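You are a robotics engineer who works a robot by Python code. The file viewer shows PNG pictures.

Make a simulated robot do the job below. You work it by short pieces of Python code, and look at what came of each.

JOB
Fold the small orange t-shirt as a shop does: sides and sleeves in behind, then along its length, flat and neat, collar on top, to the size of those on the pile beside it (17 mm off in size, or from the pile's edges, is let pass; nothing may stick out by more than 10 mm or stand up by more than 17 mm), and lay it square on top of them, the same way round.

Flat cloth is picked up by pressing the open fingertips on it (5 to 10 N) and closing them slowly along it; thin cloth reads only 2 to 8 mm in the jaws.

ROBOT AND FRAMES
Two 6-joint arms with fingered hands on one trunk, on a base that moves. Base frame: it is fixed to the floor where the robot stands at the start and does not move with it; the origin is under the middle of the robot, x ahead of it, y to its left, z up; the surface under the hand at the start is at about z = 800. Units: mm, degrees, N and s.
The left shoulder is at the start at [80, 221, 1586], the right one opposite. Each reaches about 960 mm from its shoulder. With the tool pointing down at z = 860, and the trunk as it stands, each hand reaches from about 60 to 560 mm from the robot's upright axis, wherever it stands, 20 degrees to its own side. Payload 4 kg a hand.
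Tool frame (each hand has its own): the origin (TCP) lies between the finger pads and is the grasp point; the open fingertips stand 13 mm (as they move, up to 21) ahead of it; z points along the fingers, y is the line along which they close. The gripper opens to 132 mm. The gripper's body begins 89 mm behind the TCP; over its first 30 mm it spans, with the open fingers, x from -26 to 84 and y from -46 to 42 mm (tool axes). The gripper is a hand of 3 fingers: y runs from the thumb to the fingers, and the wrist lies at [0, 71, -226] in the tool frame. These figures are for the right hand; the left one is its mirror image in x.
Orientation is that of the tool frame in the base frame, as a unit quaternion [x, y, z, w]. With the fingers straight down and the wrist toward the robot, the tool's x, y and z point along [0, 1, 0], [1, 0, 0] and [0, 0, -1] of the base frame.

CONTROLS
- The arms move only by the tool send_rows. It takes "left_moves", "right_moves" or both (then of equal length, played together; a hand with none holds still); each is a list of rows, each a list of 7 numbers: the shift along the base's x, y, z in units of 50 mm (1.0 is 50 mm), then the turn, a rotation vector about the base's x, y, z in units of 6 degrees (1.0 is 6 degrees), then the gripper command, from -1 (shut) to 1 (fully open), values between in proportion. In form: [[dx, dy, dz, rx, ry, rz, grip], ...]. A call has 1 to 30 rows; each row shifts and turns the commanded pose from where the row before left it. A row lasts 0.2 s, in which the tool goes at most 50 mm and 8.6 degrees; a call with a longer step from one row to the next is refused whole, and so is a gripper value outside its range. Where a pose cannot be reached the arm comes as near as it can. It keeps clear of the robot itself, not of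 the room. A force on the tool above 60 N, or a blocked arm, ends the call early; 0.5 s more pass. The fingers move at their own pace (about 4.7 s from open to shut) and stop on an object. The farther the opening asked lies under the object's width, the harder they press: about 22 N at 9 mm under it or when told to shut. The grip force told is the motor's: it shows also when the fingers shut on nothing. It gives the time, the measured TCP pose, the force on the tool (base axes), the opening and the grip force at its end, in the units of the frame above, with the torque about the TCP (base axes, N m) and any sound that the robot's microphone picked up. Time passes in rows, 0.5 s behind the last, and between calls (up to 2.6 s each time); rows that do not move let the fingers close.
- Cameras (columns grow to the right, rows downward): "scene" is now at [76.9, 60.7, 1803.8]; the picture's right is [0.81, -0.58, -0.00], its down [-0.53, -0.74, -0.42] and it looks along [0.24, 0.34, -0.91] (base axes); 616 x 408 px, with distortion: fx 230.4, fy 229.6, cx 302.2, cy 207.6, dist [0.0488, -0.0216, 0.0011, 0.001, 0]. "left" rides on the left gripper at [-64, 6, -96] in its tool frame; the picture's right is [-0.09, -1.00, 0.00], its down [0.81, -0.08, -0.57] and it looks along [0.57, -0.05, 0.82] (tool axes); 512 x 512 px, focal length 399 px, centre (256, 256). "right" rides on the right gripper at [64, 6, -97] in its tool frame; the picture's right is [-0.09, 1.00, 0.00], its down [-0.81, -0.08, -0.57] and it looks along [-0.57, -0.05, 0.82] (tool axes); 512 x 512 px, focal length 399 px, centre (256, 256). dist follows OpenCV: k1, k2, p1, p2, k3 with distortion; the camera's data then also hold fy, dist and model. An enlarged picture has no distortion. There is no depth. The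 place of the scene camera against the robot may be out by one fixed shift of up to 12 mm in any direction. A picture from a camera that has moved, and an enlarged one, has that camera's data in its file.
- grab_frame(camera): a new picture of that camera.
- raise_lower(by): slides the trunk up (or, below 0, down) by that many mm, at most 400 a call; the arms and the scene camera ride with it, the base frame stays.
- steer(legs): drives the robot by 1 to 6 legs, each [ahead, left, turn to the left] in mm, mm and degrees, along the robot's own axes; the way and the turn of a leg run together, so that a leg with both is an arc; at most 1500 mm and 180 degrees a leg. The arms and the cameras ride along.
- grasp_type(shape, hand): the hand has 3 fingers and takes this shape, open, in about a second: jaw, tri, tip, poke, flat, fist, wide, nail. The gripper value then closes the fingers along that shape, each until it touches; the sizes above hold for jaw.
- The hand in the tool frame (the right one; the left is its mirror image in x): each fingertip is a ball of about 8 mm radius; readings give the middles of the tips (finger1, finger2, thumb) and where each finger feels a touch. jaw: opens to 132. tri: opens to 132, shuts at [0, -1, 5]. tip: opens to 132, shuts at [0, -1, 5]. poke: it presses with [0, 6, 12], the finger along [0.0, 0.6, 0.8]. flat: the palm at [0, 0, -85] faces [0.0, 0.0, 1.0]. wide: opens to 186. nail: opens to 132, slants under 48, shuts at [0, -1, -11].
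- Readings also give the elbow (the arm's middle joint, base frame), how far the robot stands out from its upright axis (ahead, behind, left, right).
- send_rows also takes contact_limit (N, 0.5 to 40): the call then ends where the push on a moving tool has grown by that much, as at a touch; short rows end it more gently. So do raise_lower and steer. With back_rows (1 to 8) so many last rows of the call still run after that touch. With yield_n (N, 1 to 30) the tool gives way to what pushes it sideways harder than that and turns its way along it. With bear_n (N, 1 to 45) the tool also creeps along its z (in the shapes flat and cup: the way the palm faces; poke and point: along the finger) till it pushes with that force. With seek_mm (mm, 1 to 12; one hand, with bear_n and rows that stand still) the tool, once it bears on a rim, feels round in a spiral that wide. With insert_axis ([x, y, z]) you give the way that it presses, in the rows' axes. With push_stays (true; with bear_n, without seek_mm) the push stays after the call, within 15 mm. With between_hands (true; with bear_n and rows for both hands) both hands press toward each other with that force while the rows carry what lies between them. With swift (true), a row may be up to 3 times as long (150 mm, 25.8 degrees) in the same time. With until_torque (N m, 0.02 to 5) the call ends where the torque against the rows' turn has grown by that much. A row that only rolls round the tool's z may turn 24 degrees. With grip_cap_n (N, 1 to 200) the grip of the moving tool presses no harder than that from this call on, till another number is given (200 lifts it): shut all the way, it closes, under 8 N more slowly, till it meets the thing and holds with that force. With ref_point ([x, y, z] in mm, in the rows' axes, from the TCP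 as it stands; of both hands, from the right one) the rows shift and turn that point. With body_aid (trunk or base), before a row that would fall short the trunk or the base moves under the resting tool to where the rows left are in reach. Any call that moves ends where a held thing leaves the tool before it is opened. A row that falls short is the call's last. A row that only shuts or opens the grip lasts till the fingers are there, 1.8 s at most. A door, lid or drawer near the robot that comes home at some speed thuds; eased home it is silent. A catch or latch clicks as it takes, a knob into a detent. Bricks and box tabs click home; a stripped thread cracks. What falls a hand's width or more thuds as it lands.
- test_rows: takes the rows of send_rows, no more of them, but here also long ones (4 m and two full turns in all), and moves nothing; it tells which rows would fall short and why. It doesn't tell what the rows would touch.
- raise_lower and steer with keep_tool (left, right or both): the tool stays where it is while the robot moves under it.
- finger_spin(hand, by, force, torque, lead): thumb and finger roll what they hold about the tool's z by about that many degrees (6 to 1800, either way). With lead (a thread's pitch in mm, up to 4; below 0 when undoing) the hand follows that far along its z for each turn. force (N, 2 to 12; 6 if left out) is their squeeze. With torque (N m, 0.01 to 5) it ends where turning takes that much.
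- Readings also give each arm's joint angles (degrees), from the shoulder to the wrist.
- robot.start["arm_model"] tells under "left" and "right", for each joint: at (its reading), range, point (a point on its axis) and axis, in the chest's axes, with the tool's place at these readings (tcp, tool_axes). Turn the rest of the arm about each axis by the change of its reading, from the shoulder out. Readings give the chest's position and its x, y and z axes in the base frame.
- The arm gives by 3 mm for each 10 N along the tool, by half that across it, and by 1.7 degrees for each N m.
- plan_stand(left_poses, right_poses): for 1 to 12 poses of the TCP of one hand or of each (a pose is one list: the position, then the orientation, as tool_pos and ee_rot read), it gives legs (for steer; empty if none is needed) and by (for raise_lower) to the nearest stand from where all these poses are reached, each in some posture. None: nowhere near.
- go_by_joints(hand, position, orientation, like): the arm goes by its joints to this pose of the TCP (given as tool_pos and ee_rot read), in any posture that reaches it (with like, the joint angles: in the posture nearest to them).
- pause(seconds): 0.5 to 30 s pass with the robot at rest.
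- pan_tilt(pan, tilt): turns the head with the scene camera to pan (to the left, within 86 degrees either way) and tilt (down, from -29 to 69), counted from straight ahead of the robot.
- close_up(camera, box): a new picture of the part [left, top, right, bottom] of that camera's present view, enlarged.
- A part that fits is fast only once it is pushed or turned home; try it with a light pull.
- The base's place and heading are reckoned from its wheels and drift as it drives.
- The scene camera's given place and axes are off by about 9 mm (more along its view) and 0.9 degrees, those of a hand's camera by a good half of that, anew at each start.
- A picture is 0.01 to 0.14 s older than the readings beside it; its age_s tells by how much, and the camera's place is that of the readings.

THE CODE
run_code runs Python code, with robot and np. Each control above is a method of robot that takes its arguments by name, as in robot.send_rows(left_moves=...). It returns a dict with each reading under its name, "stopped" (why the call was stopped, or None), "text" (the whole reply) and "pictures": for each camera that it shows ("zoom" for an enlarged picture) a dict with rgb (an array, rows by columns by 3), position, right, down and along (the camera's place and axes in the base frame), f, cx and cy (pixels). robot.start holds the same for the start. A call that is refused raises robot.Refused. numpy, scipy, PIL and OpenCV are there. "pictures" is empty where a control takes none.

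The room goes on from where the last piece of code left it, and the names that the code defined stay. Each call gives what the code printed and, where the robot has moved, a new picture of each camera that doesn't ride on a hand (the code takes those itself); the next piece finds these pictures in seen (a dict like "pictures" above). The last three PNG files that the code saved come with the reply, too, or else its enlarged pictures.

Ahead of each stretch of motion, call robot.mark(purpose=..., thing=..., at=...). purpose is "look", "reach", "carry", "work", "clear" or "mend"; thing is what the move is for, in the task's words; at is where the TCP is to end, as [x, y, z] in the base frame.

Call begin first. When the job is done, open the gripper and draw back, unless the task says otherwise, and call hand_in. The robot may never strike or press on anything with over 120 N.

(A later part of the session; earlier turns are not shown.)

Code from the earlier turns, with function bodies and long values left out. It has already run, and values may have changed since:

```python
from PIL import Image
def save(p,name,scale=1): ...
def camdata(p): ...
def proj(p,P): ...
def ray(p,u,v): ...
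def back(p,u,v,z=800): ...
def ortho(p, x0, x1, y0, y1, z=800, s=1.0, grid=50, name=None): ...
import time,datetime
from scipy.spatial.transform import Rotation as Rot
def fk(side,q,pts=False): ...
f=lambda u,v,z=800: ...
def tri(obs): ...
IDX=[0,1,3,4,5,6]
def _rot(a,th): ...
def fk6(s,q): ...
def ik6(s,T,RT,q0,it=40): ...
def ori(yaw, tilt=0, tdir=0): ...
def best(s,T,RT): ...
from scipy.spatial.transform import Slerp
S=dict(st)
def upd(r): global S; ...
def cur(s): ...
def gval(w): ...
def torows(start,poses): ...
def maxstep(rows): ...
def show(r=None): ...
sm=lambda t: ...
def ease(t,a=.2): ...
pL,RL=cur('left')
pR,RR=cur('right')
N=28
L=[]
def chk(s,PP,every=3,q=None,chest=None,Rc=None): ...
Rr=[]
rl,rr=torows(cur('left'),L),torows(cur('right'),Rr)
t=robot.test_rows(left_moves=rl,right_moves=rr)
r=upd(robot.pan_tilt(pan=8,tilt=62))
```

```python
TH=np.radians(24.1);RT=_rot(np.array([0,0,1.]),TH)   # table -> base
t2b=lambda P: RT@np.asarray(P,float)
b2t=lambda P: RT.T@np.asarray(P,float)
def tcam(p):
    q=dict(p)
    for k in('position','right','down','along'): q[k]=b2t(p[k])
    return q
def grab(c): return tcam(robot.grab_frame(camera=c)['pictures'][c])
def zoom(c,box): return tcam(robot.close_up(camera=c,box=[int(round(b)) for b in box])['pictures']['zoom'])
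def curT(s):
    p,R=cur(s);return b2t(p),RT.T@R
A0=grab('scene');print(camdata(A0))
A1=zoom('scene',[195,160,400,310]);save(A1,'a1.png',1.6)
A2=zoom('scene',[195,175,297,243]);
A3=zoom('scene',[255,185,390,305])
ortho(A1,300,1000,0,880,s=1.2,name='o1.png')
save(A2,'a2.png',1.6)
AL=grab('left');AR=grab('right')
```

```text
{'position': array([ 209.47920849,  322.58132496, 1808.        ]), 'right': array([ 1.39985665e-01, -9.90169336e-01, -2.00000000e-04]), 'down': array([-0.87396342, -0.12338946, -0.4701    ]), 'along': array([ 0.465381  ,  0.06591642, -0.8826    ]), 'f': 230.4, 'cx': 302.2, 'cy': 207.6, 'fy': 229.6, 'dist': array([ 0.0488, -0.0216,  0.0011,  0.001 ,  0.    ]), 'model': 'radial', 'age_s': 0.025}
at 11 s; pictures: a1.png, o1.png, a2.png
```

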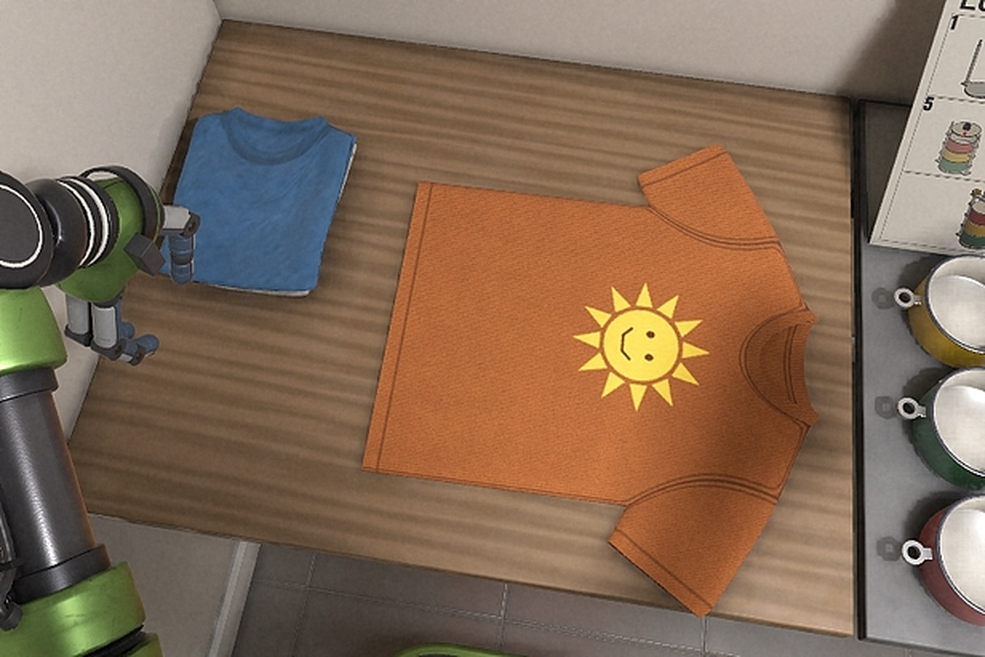

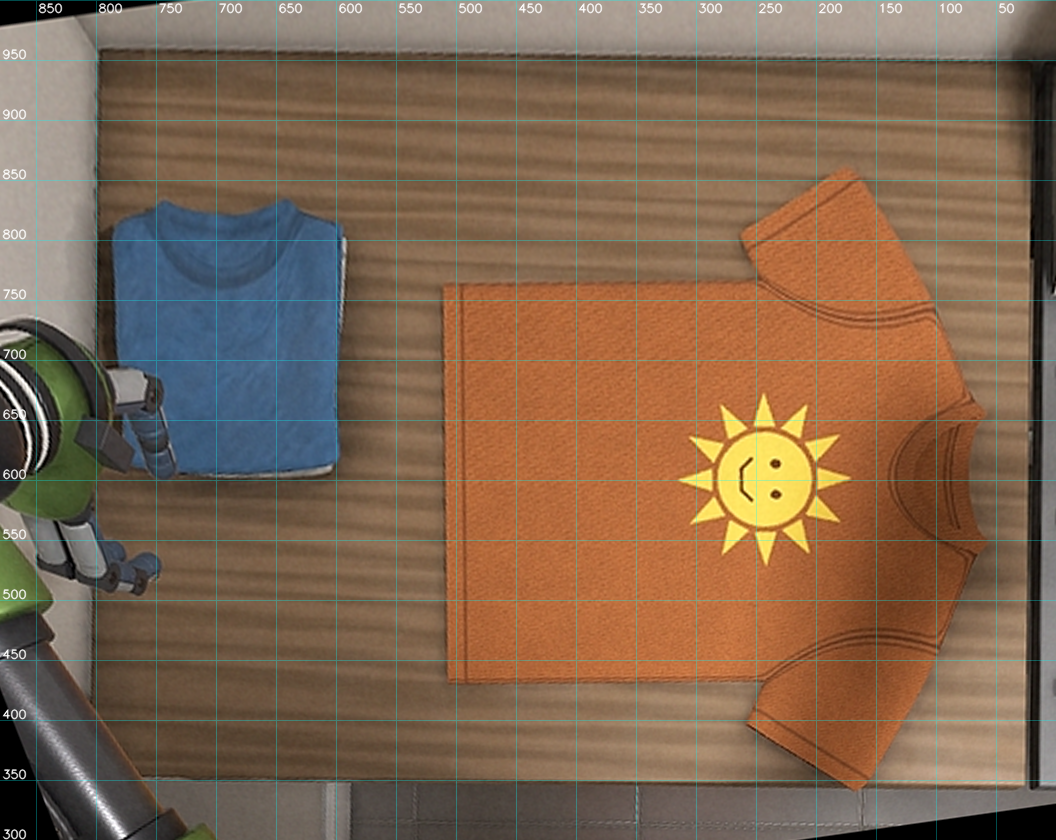

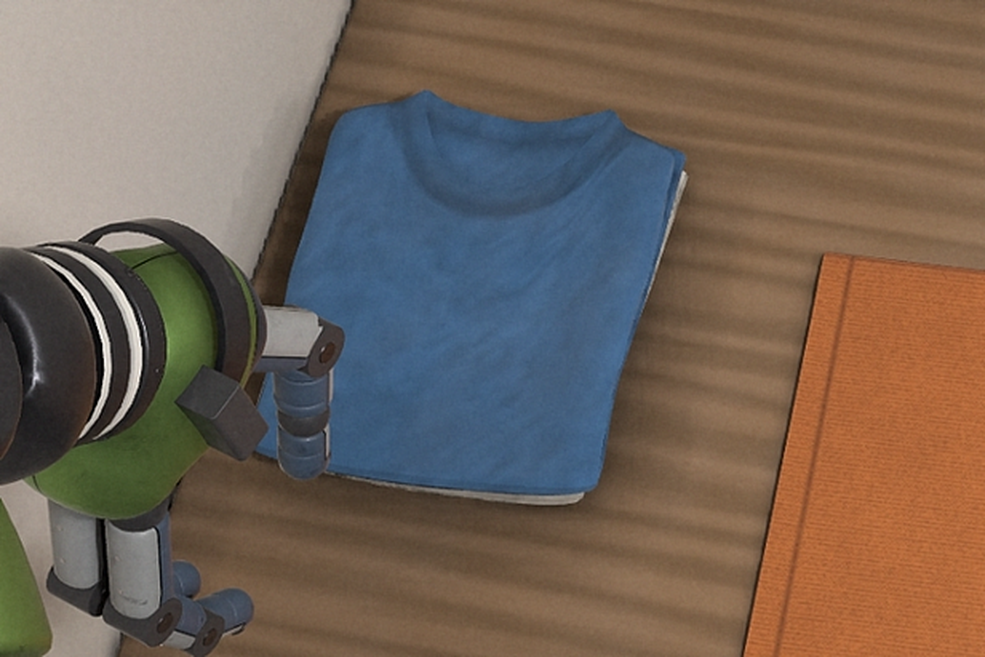

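```python
Image.fromarray(np.hstack([AL['rgb'],AR['rgb']]).astype(np.uint8)).save('h.png')
ortho(AL,300,1000,0,880,s=1.2,name='o2.png');ortho(AR,300,1000,0,880,s=1.2,name='o3.png')
print(camdata(AL),camdata(AR))
```

```text
{'position': array([ 495.27250994,  704.58048575, 1168.3       ]), 'right': array([ 0.97549661, -0.2200016 ,  0.0016    ]), 'down': array([-0.18072615, -0.79708235,  0.5761    ]), 'along': array([-0.12547616, -0.56238501, -0.8173    ]), 'f': 398.6, 'cx': 256.0, 'cy': 256.0, 'age_s': 0.03} {'position': array([ 495.13260868,  -81.37044811, 1167.2       ]), 'right': array([-0.97536652, -0.22077191, -0.0012    ]), 'down': array([-0.18153546,  0.79907882,  0.5732    ]), 'along': array([-0.12568806,  0.55927164, -0.8194    ]), 'f': 398.6, 'cx': 256.0, 'cy': 256.0, 'age_s': 0.031}
at 11 s; pictures: h.png, o2.png, o3.png
```

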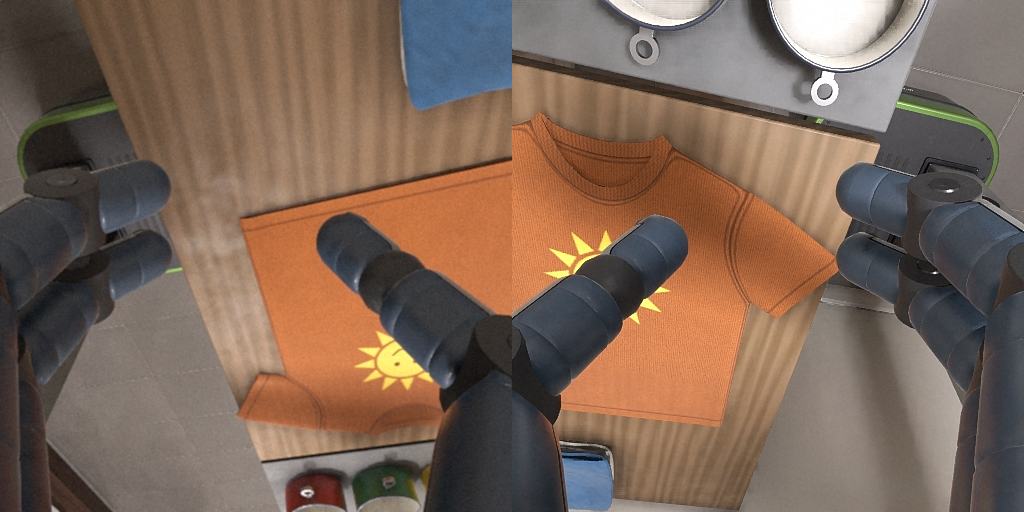

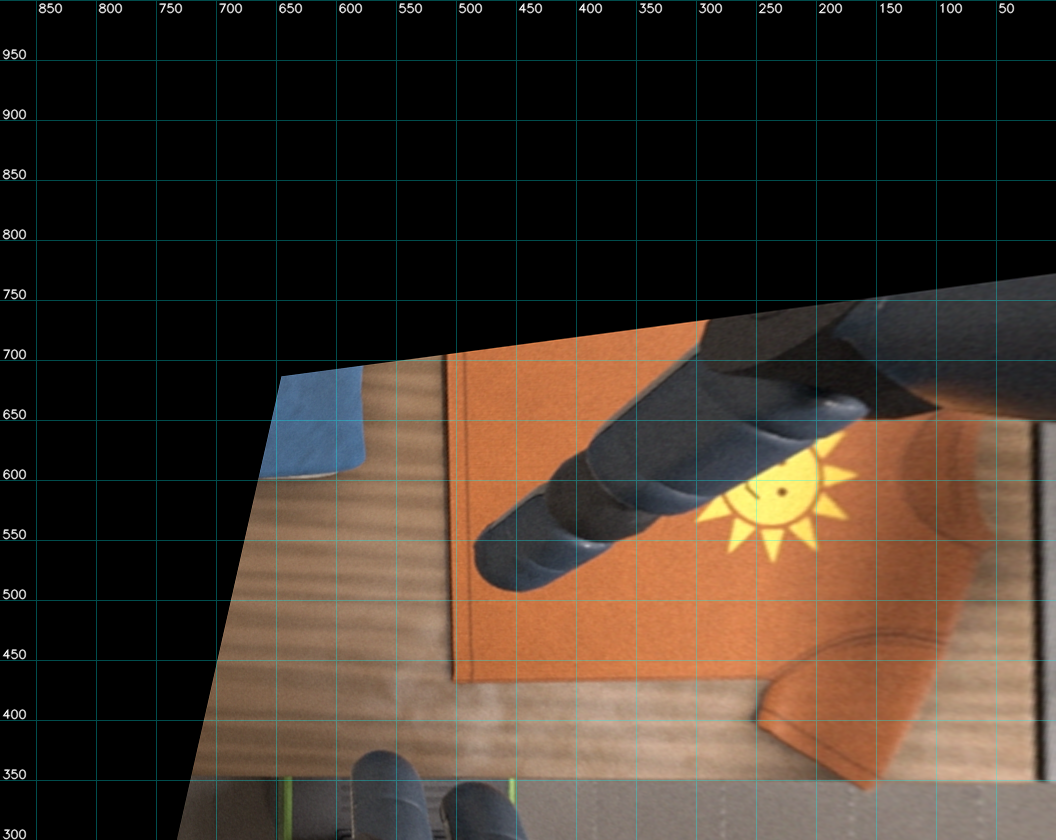

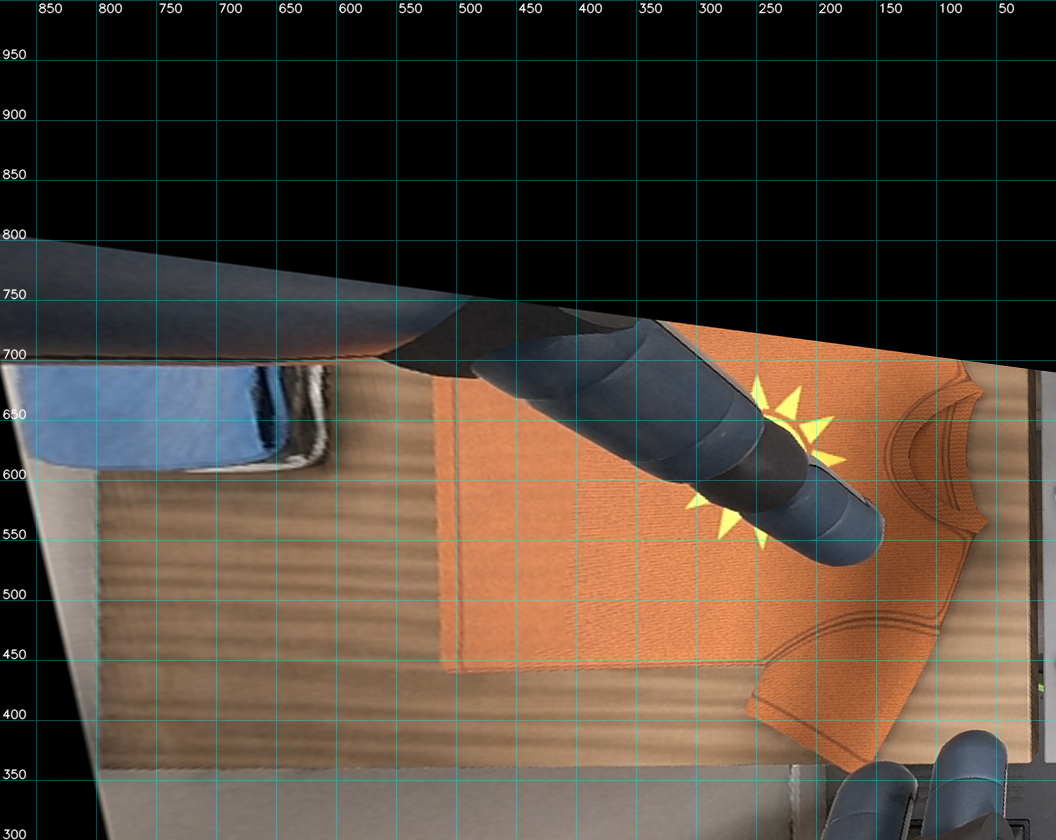

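```python
z1=zoom('right',[10,95,170,225]);z2=zoom('left',[225,170,345,260]);z3=zoom('right',[220,230,340,330]);z4=zoom('right',[30,420,130,512])
Image.fromarray(np.hstack([z1['rgb'],z2['rgb']]).astype(np.uint8)).resize((1400,700),Image.LANCZOS).save('h.png')
Image.fromarray(np.hstack([z3['rgb'],z4['rgb']]).astype(np.uint8)).resize((1400,700),Image.LANCZOS).save('h2.png')
```

```text
at 11 s; pictures: h.png, h2.png
```

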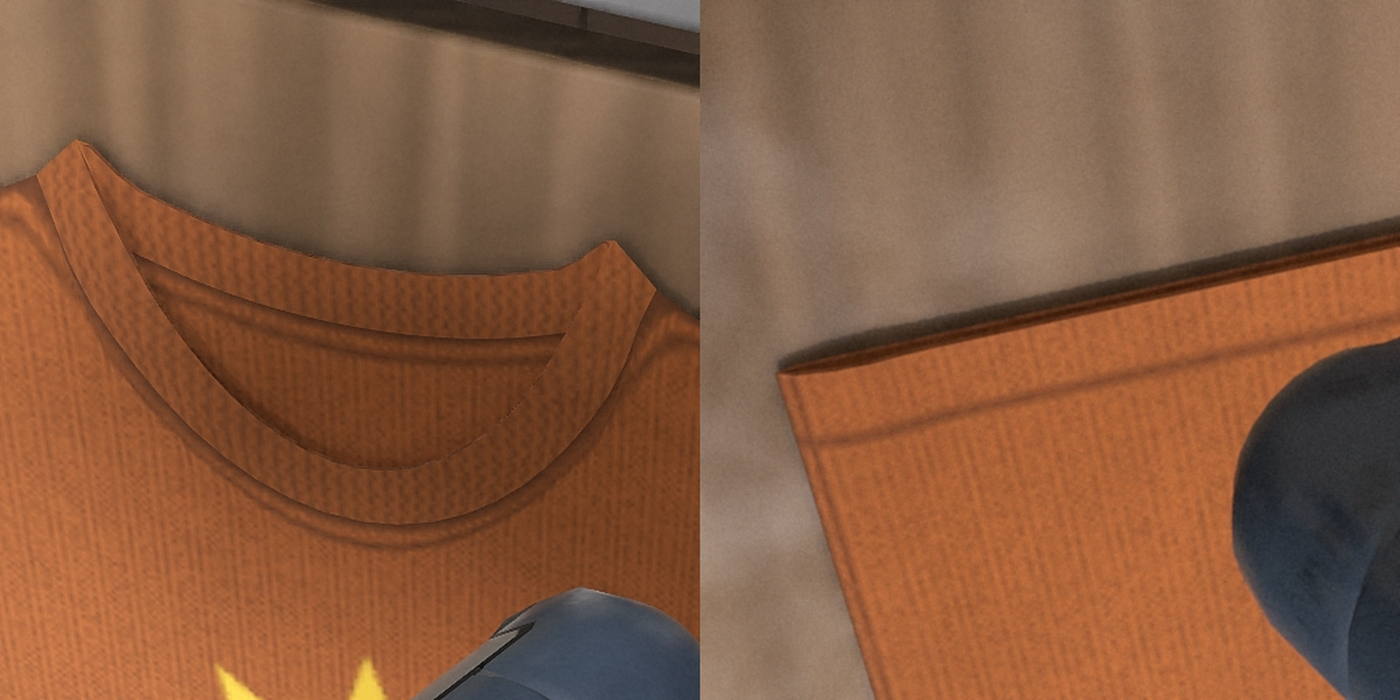

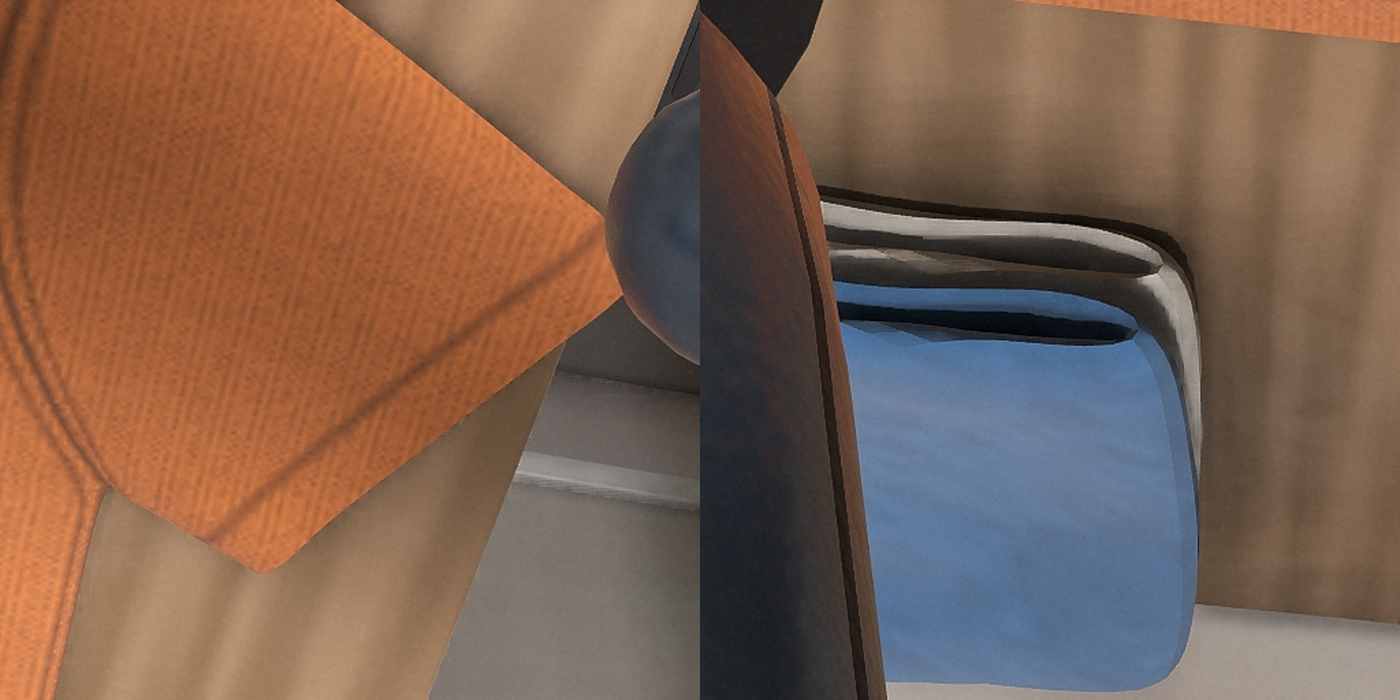

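```python
chestT=b2t(S['chest position']);print('chest',chestT)
def qT(s,P,Q,q0,dz=-150,ch=None,hd=0):
    ch=chestT if ch is None else np.asarray(ch,float)
    Rh=_rot(np.array([0,0,1.]),np.radians(hd))
    return ik6(s,Rh.T@(np.asarray(P,float)-ch-[0,0,dz]),Rh.T@Q,q0,80)
for dz in(-100,-150,-220):
  for s,v,sg in(('left',488,1),('right',103,-1)):
    for u,z in((695,815),(530,970),(500,815),(670,970)):
        o=[]
        for yaw in(162,168,172,176,180):
            q,e,_=qT(s,[u,v,z],ori(sg*yaw),[0,20,60,20,-40,140],dz);o.append((yaw,int(q[3]),int(q[4]),int(q[5]),round(e)))
        print(dz,s,u,z,q[:3].round(),o)
```

```text
chest [ 103.93861588  311.95008275 1585.4       ]
-100 left 695 815 [-6. 12. 70.] [(162, 14, -43, 157, 0), (168, 8, -42, 167, 0), (172, 3, -41, 172, 9), (176, 0, -41, 172, 36), (180, -5, -42, 172, 62)]
-100 left 530 970 [ -9. -13. 124.] [(162, 9, -71, 166, 0), (168, 4, -70, 172, 7), (172, 0, -70, 172, 26), (176, -2, -70, 172, 45), (180, -5, -71, 172, 64)]
-100 left 500 815 [-10. -18. 102.] [(162, 12, -44, 161, 0), (168, 5, -43, 171, 0), (172, 0, -43, 172, 28), (176, -4, -43, 172, 57), (180, -8, -44, 172, 84)]
-100 left 670 970 [ -6.   8. 101.] [(162, 10, -70, 164, 0), (168, 5, -69, 171, 0), (172, 2, -69, 172, 17), (176, 0, -69, 172, 35), (180, -3, -69, 172, 53)]
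-100 right 695 815 [-2. 11. 71.] [(162, 17, -44, 152, 0), (168, 11, -43, 162, 0), (172, 7, -42, 169, 0), (176, 2, -42, 172, 15), (180, -1, -42, 172, 41)]
-100 right 530 970 [ -3. -14. 124.] [(162, 12, -72, 160, 0), (168, 8, -71, 167, 0), (172, 4, -70, 172, 3), (176, 1, -70, 172, 22), (180, -2, -70, 172, 42)]
-100 right 500 815 [ -3. -19. 102.] [(162, 17, -46, 152, 0), (168, 11, -44, 162, 0), (172, 6, -43, 169, 0), (176, 1, -43, 172, 20), (180, -3, -43, 172, 48)]
-100 right 670 970 [ -2.   7. 102.] [(162, 12, -71, 160, 0), (168, 8, -70, 167, 0), (172, 5, -69, 172, 2), (176, 1, -69, 172, 20), (180, -1, -69, 172, 38)]
-150 left 695 815 [-6. 11. 80.] [(162, 12, -52, 160, 0), (168, 6, -51, 169, 0), (172, 3, -50, 172, 12), (176, 0, -50, 172, 35), (180, -4, -51, 172, 58)]
-150 left 530 970 [ -9. -10. 130.] [(162, 9, -80, 167, 0), (168, 4, -79, 172, 9), (172, 0, -79, 172, 26), (176, -2, -79, 172, 43), (180, -5, -80, 172, 60)]
-150 left 500 815 [-10. -19. 111.] [(162, 10, -52, 163, 0), (168, 4, -51, 172, 3), (172, 0, -51, 172, 28), (176, -3, -51, 172, 53), (180, -7, -52, 172, 78)]
-150 left 670 970 [ -6.  10. 107.] [(162, 9, -78, 166, 0), (168, 5, -77, 172, 2), (172, 2, -77, 172, 18), (176, 0, -77, 172, 35), (180, -3, -77, 172, 51)]
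-150 right 695 815 [-2. 10. 81.] [(162, 15, -53, 156, 0), (168, 9, -51, 164, 0), (172, 6, -51, 170, 0), (176, 2, -51, 172, 17), (180, -1, -51, 172, 40)]
-150 right 530 970 [ -3. -11. 131.] [(162, 12, -81, 162, 0), (168, 7, -80, 169, 0), (172, 4, -79, 172, 6), (176, 1, -79, 172, 23), (180, -1, -79, 172, 40)]
-150 right 500 815 [ -3. -20. 111.] [(162, 15, -54, 155, 0), (168, 9, -52, 164, 0), (172, 5, -51, 170, 0), (176, 1, -51, 172, 21), (180, -2, -51, 172, 46)]
-150 right 670 970 [ -2.   9. 108.] [(162, 12, -79, 162, 0), (168, 7, -78, 169, 0), (172, 4, -77, 172, 5), (176, 1, -77, 172, 21), (180, -1, -77, 172, 37)]
-220 left 695 815 [-6. 11. 92.] [(162, 10, -63, 163, 0), (168, 6, -62, 170, 0), (172, 2, -62, 172, 15), (176, 0, -62, 172, 34), (180, -3, -62, 172, 54)]
-220 left 530 970 [ -9.  -4. 138.] [(162, 8, -93, 169, 0), (168, 4, -93, 172, 13), (172, 0, -93, 172, 27), (176, -2, -93, 172, 41), (180, -5, -93, 172, 55)]
-220 left 500 815 [-10. -19. 122.] [(162, 9, -64, 165, 0), (168, 4, -63, 172, 7), (172, 0, -63, 172, 29), (176, -3, -63, 172, 50), (180, -6, -64, 172, 71)]
-220 left 670 970 [ -6.  15. 114.] [(162, 9, -89, 168, 0), (168, 5, -88, 172, 6), (172, 2, -88, 172, 20), (176, 0, -88, 172, 34), (180, -3, -88, 172, 48)]
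-220 right 695 815 [-2. 10. 92.] [(162, 13, -64, 159, 0), (168, 8, -63, 166, 0), (172, 5, -62, 171, 0), (176, 1, -62, 172, 19), (180, -1, -62, 172, 38)]
-220 right 530 970 [ -3.  -5. 138.] [(162, 12, -94, 165, 0), (168, 7, -93, 171, 0), (172, 4, -93, 172, 11), (176, 1, -93, 172, 25), (180, -1, -93, 172, 39)]
-220 right 500 815 [ -3. -20. 123.] [(162, 13, -65, 158, 0), (168, 8, -64, 166, 0), (172, 4, -63, 172, 1), (176, 1, -63, 172, 23), (180, -2, -63, 172, 44)]
-220 right 670 970 [ -2.  14. 114.] [(162, 12, -90, 165, 0), (168, 7, -89, 170, 0), (172, 4, -88, 172, 8), (176, 1, -88, 172, 22), (180, -1, -88, 172, 36)]
at 11 s; pictures: none, as the robot has not moved
```

```python
CMD={}
def run(Lp=None,Rp=None,test=True,start=None,**kw):
    """poses in table frame: list of (P,R,width)"""
    a={}
    for s,PP in(('left',Lp),('right',Rp)):
        if PP is None: continue
        st_=start[s] if start and s in start else curT(s)
        a[s+'_moves']=torows((t2b(st_[0]),RT@st_[1]),[(t2b(P),RT@Q,w) for P,Q,w in PP])
    if test:
        t=robot.test_rows(**a)
        if 'fall short' in t['text']: print(t['text']);raise RuntimeError('short')
    r=upd(robot.send_rows(**a,**kw))
    for s,PP in(('left',Lp),('right',Rp)):
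        if PP is not None: CMD[s]=(np.asarray(PP[-1][0],float),PP[-1][1])
    return r
def stat(full=False):
    print('t',S['time_s'],'stopped',S.get('stopped'))
    for s in('left','right'):
        P,Q=curT(s)
        print(s,P.round(1),'yaw',np.degrees(np.arctan2(Q[1,1],Q[0,1])).round(1),'z',Q[:,2].round(2),'F',b2t(S[s+'_force']).round(1),'w',S[s+'_grip_width'],'gf',S[s+'_gripper_force'],'q',np.array(S[s+'_joint angles'])[IDX].round())
        print('   tips',[(P+Q@np.array(t)).round(1).tolist() for t in S[s+'_fingertips']],{k:v for k,v in S.items() if k.startswith(s) and 'touch' in k})
    if full: print(S['text'])
def line(a,b,n,w,e=.25):
    sl=Slerp([0,1],Rot.from_matrix([a[1],b[1]]));out=[]
    for i in range(1,n+1):
        k=float(ease(i/n,e)) if e else i/n
        k=min(k,1)
        out.append((np.asarray(a[0])+(np.asarray(b[0])-a[0])*k,sl(k).as_matrix(),w))
    return out
QL=ori(163);QR=ori(-166)
robot.mark(purpose='reach',thing='orange t-shirt, far side at hem and shoulder',at=t2b([695,488,815]).round().tolist())
run(line(curT('left'),([692,490,995],QL),9,44),line(curT('right'),([692,103,995],QR),9,44));stat()
B0=grab('scene');BL=grab('left');BR=grab('right');B1=zoom('scene',[195,160,400,310]);SB=dict(S)
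upd(robot.raise_lower(by=-130));stat()
C0=grab('scene');CL=grab('left');CR=grab('right');C1=zoom('scene',[180,150,410,310]);SC=dict(S)
Image.fromarray(np.vstack([np.hstack([BL['rgb'],BR['rgb']]),np.hstack([CL['rgb'],CR['rgb']])]).astype(np.uint8)).save('h.png')
save(B1,'b1.png',1.6);save(C1,'c1.png',1.6)
```

```text
t 14.1 stopped None
left [692.3 490.4 994.8] yaw 163.0 z [ 0.  0. -1.] F [-0.4 -0.5  0.4] w 43.0 gf 0.1 q [ -3.   9.  87.  11. -58. 163.]
   tips [[666.8, 510.1, 989.3], [660.7, 487.7, 989.3], [721.8, 480.7, 991.0]] {}
right [692.4 102.  994.4] yaw -165.8 z [ 0.  0. -1.] F [ 0.7 -1.2  0.5] w 44.2 gf 0.0 q [  1.   9.  88.  12. -58. 162.]
   tips [[666.6, 83.3, 989.2], [660.4, 105.7, 989.4], [722.7, 110.1, 990.8]] {}
t 16.1 stopped None
left [692.4 490.  866. ] yaw 163.0 z [ 0.  0. -1.] F [-0.2 -0.1  0.5] w 43.0 gf 0.0 q [ -3.   9.  88.  11. -58. 163.]
   tips [[667.0, 509.7, 860.5], [660.9, 487.3, 860.5], [722.0, 480.3, 862.2]] {}
right [692.3 101.9 866. ] yaw -165.8 z [ 0.  0. -1.] F [ 1.5 -0.5  1.3] w 44.2 gf 0.0 q [  1.   9.  88.  12. -58. 162.]
   tips [[666.5, 83.2, 860.8], [660.3, 105.6, 861.0], [722.6, 110.0, 862.4]] {}
at 16 s; pictures: scene, h.png, b1.png, c1.png
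```

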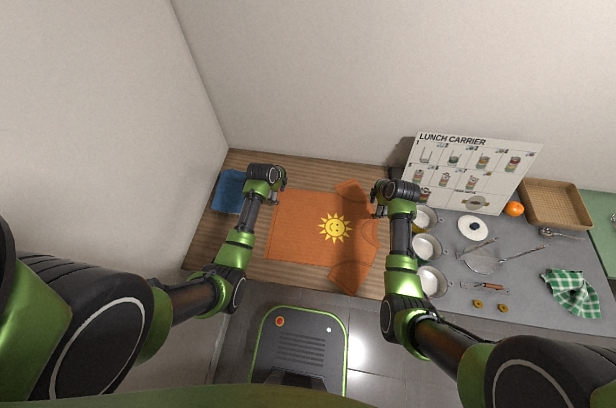

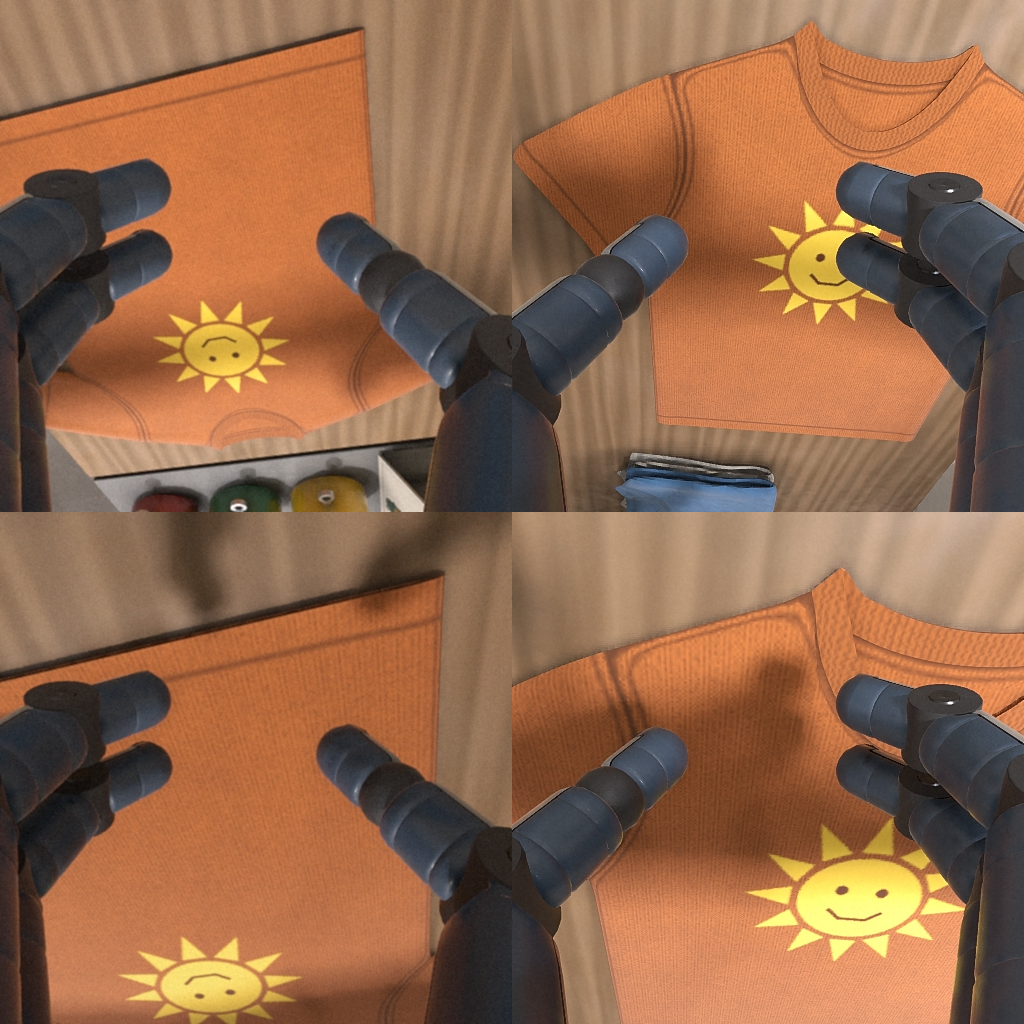

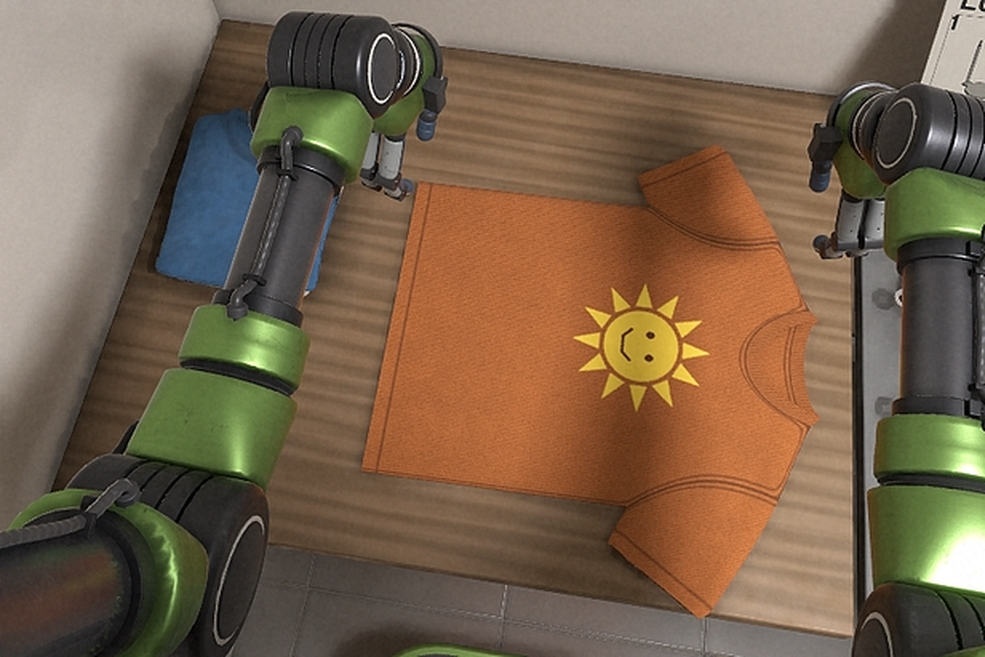

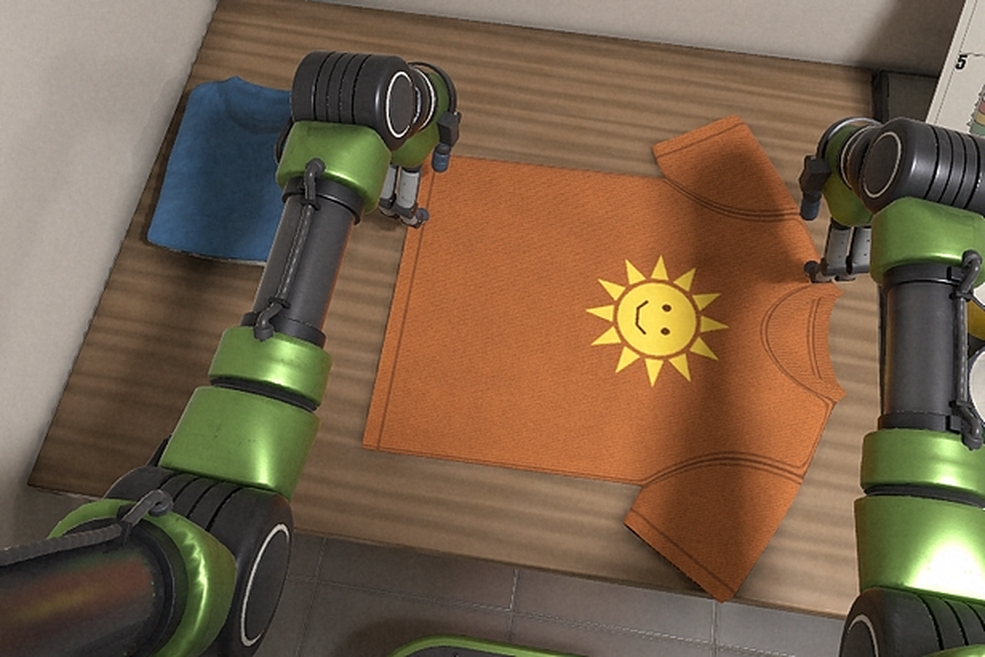

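```python
from scipy.optimize import least_squares
CAL={c:np.zeros(6) for c in('scene','left','right')}
def corr(p,c,x=None):
    x=CAL[c] if x is None else x
    M=np.c_[p['right'],p['down'],p['along']];q=dict(p)
    q['position']=p['position']+M@x[:3]
    M2=M@Rot.from_rotvec(np.radians(x[3:])).as_matrix()
    q['right'],q['down'],q['along']=M2.T;return q
def sc(d,k): return {n:((u+.5)/k-.5,(v+.5)/k-.5) for n,(u,v) in d.items()}
OBS=[('scene',A1,sc(dict(hf=(418,183),hn=(362,469),sfo=(722,144),sfi=(638,177),sno=(703,616),sni=(608,542),cf=(816,322),cn=(819,422),ef=(650,335),en=(649,357),pc1=(236,108),pc2=(324,117)),1.6)),
('scene',C1,sc(dict(hn=(362,447),sfo=(738,115),sfi=(653,147),sno=(723,602),sni=(623,524),cf=(840,295),cn=(846,397),ef=(667,307),en=(665,329),pc1=(235,76)),1.6)),
('left',BL,dict(hf=(363,28),en=(213,358),ef=(236,355))),
('right',BR,dict(cf=(300,21),cn=(463,45),sfo=(2,151),hf=(146,422),hn=(400,442),ef=(308,258),pc2=(104,491))),
('left',CL,dict(hf=(444,59),en=(200,484),ef=(231,481))),
('right',CR,dict(cf=(330,56),ef=(330,378),en=(370,381))),
('left',AL,dict(hn=(241,218),sni=(258,373),sno=(237,414),en=(398,363))),
('right',AR,dict(cf=(28,113),cn=(154,135),sni=(264,318),hn=(209,427)))]
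names=sorted({n for _,_,d in OBS for n in d})
P0={n:next(back(p,*d[n],803 if n[0]!='p' else 835) for c,p,d in OBS if n in d) for n in names}
def tipsT(Sx,s):
    P=b2t(Sx[s+'_tool_pos']);Q=RT.T@Rot.from_quat(Sx[s+'_ee_rot']).as_matrix();return [P+Q@np.array(t) for t in Sx[s+'_fingertips']]
FIX=[('left',CL,tipsT(SC,'left'),[(143,188),(146,255),(345,242)],3),('right',CR,tipsT(SC,'right'),[(353,191),(350,258),(147,244)],3)]
def res(x):
    cal={c:x[6*i:6*i+6] for i,c in enumerate(('scene','left','right'))};z0=x[18];P={n:x[19+3*i:22+3*i] for i,n in enumerate(names)}
    r=[]
    for c,p,d in OBS:
        q=corr(p,c,cal[c])
        for n,uv in d.items(): r+=list((proj(q,P[n])-uv)/1.2)
    for c,p,T,uvs,sg in FIX:
        q=corr(p,c,cal[c])
        for t,uv in zip(T,uvs): r+=list((proj(q,t)-uv)/sg)
    for n in names:
        if n[0]!='p': r.append((P[n][2]-z0)/.7)
    r+=list(cal['scene']/[8,8,10,.6,.6,.6])+list(cal['left']/[3,3,4,.4,.4,.4])+list(cal['right']/[3,3,4,.4,.4,.4])+[(z0-803)/5]
    return np.array(r)
x0=np.r_[np.zeros(18),803,np.concatenate([P0[n] for n in names])]
sol=least_squares(res,x0);x=sol.x
for i,c in enumerate(('scene','left','right')): CAL[c]=x[6*i:6*i+6];print(c,CAL[c].round(2))
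print('z0',x[18],'rms',np.sqrt(np.mean(sol.fun**2)),np.abs(sol.fun).max())
PT={n:x[19+3*i:22+3*i] for i,n in enumerate(names)}
for n in names: print(n,PT[n].round(1))
ortho(corr(A2,'scene'),560,860,540,840,z=835,s=3,grid=20,name='o1.png')
ortho(corr(B1,'scene'),560,860,540,840,z=835,s=3,grid=20,name='o2.png')
zz=corr(zoom('right',[60,380,330,512]),'right')
save(BR,'h.png',2)
```

```text
scene [-1.16 -5.51  2.63  0.3   0.09 -0.72]
left [ 1.91  1.71  0.92  0.25  0.73 -0.16]
right [ 1.85  0.99 -0.9   0.16 -0.16  0.36]
z0 803.5973332479633 rms 0.6191354946652652 2.044565561222574
cf [670.2  58.1 803.4]
cn [561.5  55.3 802.6]
ef [625.2 233.6 804.4]
en [599.8 233.2 804.2]
hf [770.6 512.6 803.3]
hn [441.3 503.8 803.9]
pc1 [819.3 732.6 833.2]
pc2 [820.2 629.2 835.5]
sfi [817.  264.  803.6]
sfo [873.2 172.4 803.7]
sni [408.2 255.8 803.7]
sno [355.3 162.9 803.3]
at 16 s; pictures: o1.png, o2.png, h.png
```

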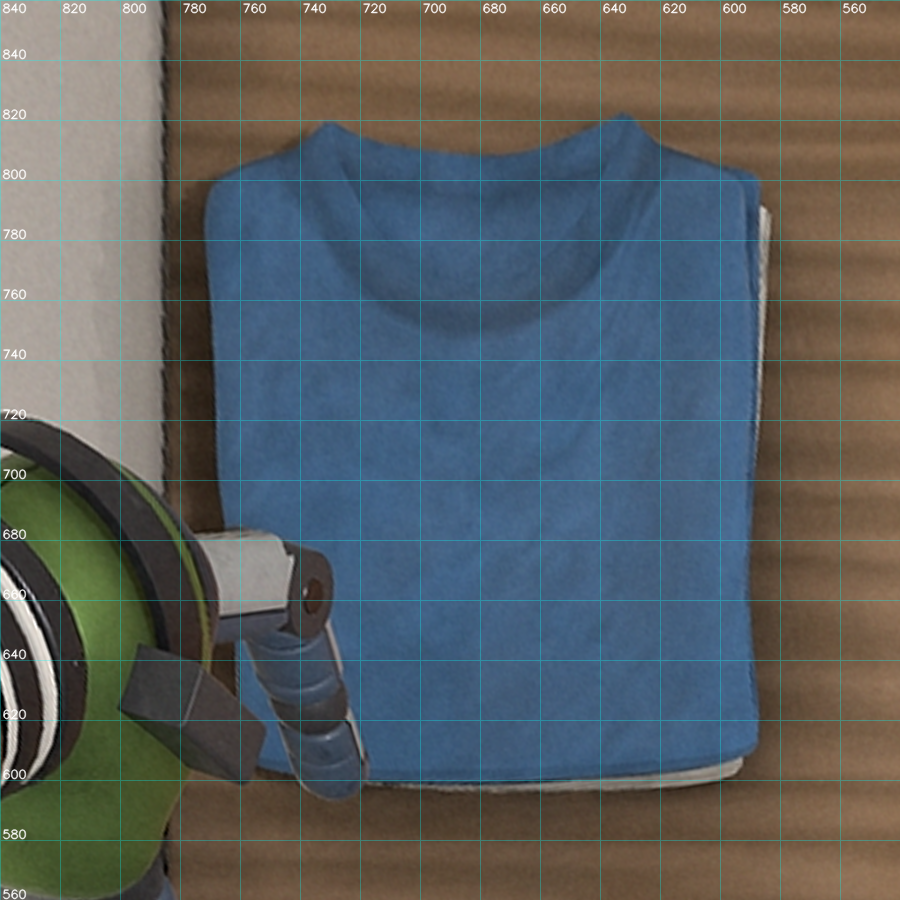

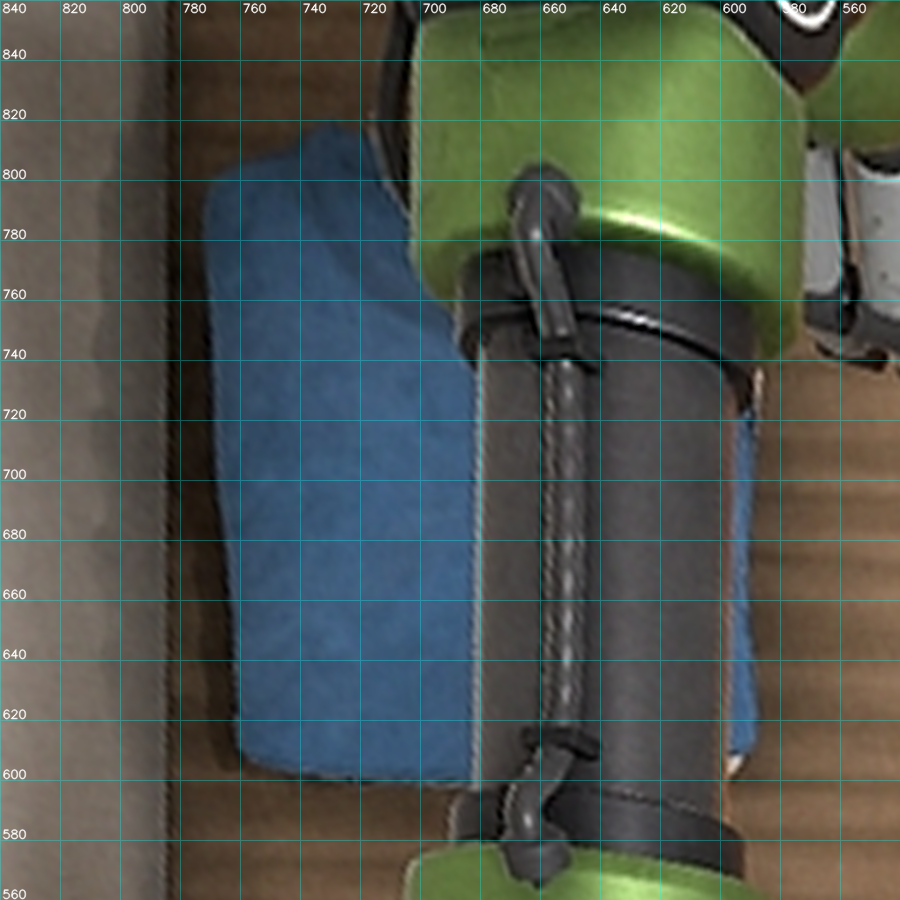

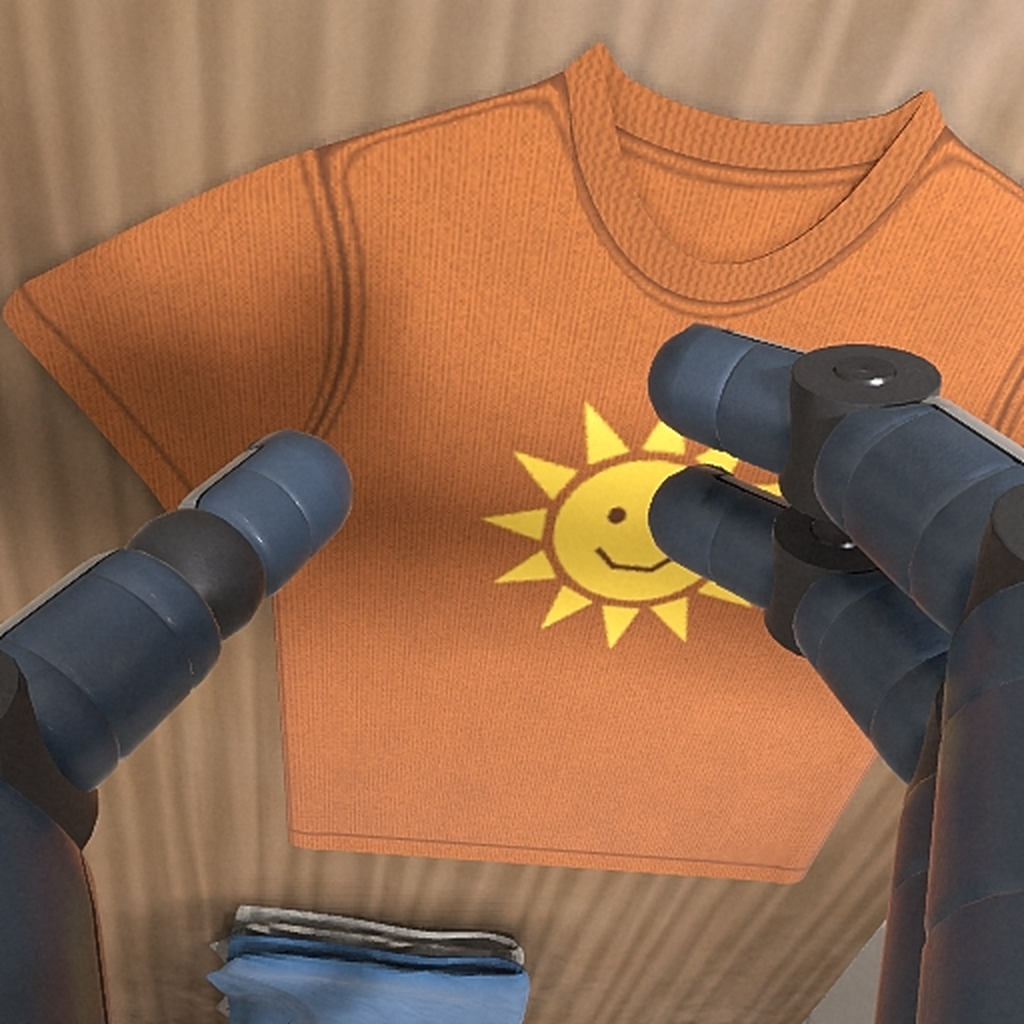

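```python
_grab,_zoom=grab,zoom
def grab(c): return corr(_grab(c),c)
def zoom(c,box): return corr(_zoom(c,box),c)
def hands(name='h.png',k=1.4):
    global HL,HR
    HL=grab('left');HR=grab('right')
    im=Image.fromarray(np.hstack([HL['rgb'],HR['rgb']]).astype(np.uint8));im.resize((int(1024*k),int(512*k)),Image.LANCZOS).save(name)
def zoomT(c,pts,pad=8):
    p=_grab(c);uv=proj(corr(p,c),np.array(pts,float));lo=np.nanmin(uv,0)-pad;hi=np.nanmax(uv,0)+pad
    H,W=p['rgb'].shape[:2]
    return zoom(c,[max(0,lo[0]),max(0,lo[1]),min(W,hi[0]),min(H,hi[1])])
def box(u0,u1,v0,v1,z=803): return [[u,v,z] for u in(u0,u1) for v in(v0,v1)]
QL=ori(163,1.4,163);QR=ori(-166,1.4,-166)
robot.mark(purpose='reach',thing='orange t-shirt, far fold line at hem and shoulder',at=t2b([701.5,484,815]).round().tolist())
run(line(curT('left'),([701.5,484,821],QL),5,44),line(curT('right'),([710,103,821],QR),5,44));stat()
z=[[0,0,0,0,0,0,gval(44)]]*5
t0=time.time();upd(robot.send_rows(left_moves=z,right_moves=z,bear_n=7));stat(True);print(time.time()-t0)
hands()
```

```text
t 17.6 stopped None
left [701.  484.3 820. ] yaw 163.0 z [-0.02 -0.   -1.  ] F [-0.2 -0.1  0.3] w 43.0 gf 0.0 q [ -4.  12.  77.  11. -51. 162.]
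   tips [[675.4, 504.0, 815.1], [669.3, 481.6, 815.3], [730.4, 474.6, 815.5]] {}
right [710.2 103.2 820.1] yaw -166.2 z [-0.03 -0.01 -1.  ] F [ 0.4 -0.7  1.1] w 44.2 gf 0.0 q [  0.  13.  75.  11. -51. 162.]
   tips [[684.2, 84.6, 815.9], [678.2, 107.0, 816.0], [740.5, 111.0, 815.5]] {}
t 18.9 stopped None
left [701.9 483.9 815.9] yaw 163.0 z [-0.02 -0.   -1.  ] F [-1.5  0.7  6.6] w 45.1 gf 0.1 q [ -4.  12.  75.  12. -50. 162.]
   tips [[676.6, 504.7, 811.0], [670.0, 480.9, 811.6], [731.2, 475.7, 811.2]] {}
right [710.6 103.1 815.5] yaw -166.2 z [-0.02 -0.   -1.  ] F [0.2 0.4 7.3] w 44.4 gf 0.2 q [  1.  13.  74.  12. -49. 161.]
   tips [[684.6, 84.6, 810.9], [678.6, 107.0, 811.0], [739.4, 110.2, 811.0]] {}
time_s: 18.9
left_tool_pos: [443.1, 728.3, 815.9]
left_ee_rot: [0.75, -0.662, -0.003, 0.008]
left_force: [-1.6, 0.0, 6.6]
left_mean force: [-0.8, 0.05, 4.11]
left_moment: [-0.01, -0.12, 0.0]
left_grip_width: 45.1
left_gripper_force: 0.1
left_shape: jaw
left_fingertips: [[-12.6, 30.2, 5.3], [12.1, 29.5, 4.8], [-0.8, -30.5, 4.2]]
left_joint angles: [-3.6, 12.1, 0.0, 75.3, 11.5, -49.5, 162.2]
left_elbow: [57.0, 601.0, 1097.0]
right_tool_pos: [606.6, 384.3, 815.5]
right_ee_rot: [0.898, -0.439, -0.004, 0.008]
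right_force: [0.0, 0.4, 7.3]
right_mean force: [0.78, 0.11, 2.86]
right_moment: [0.12, -0.06, 0.02]
right_grip_width: 44.4
right_gripper_force: 0.2
right_shape: jaw
right_fingertips: [[11.8, 29.6, 5.1], [-11.4, 30.1, 5.0], [0.0, -29.7, 4.0]]
right_joint angles: [0.6, 13.2, 0.0, 73.7, 11.8, -49.3, 161.0]
right_elbow: [242.0, 207.0, 1100.0]
left joints allow a turn about the tool's z of: [140.0, 0.0]
right joints allow a turn about the tool's z of: [0.0, -120.0]
trunk travel left (down, up): [-708.0, 132.0]
robot x, y, heading: [-37.1, 327.3, 24.2]
stands out: [680.0, 290.0, 300.0, 300.0]
chest position: [-32.5, 327.5, 1455.8]
chest axes: [[0.9125, 0.4091, -0.0011], [-0.4091, 0.9125, -0.0001], [0.001, 0.0006, 1.0]]
head pan, tilt: [8.0, 61.9]
16.61460018157959
at 19 s; pictures: scene, h.png
```

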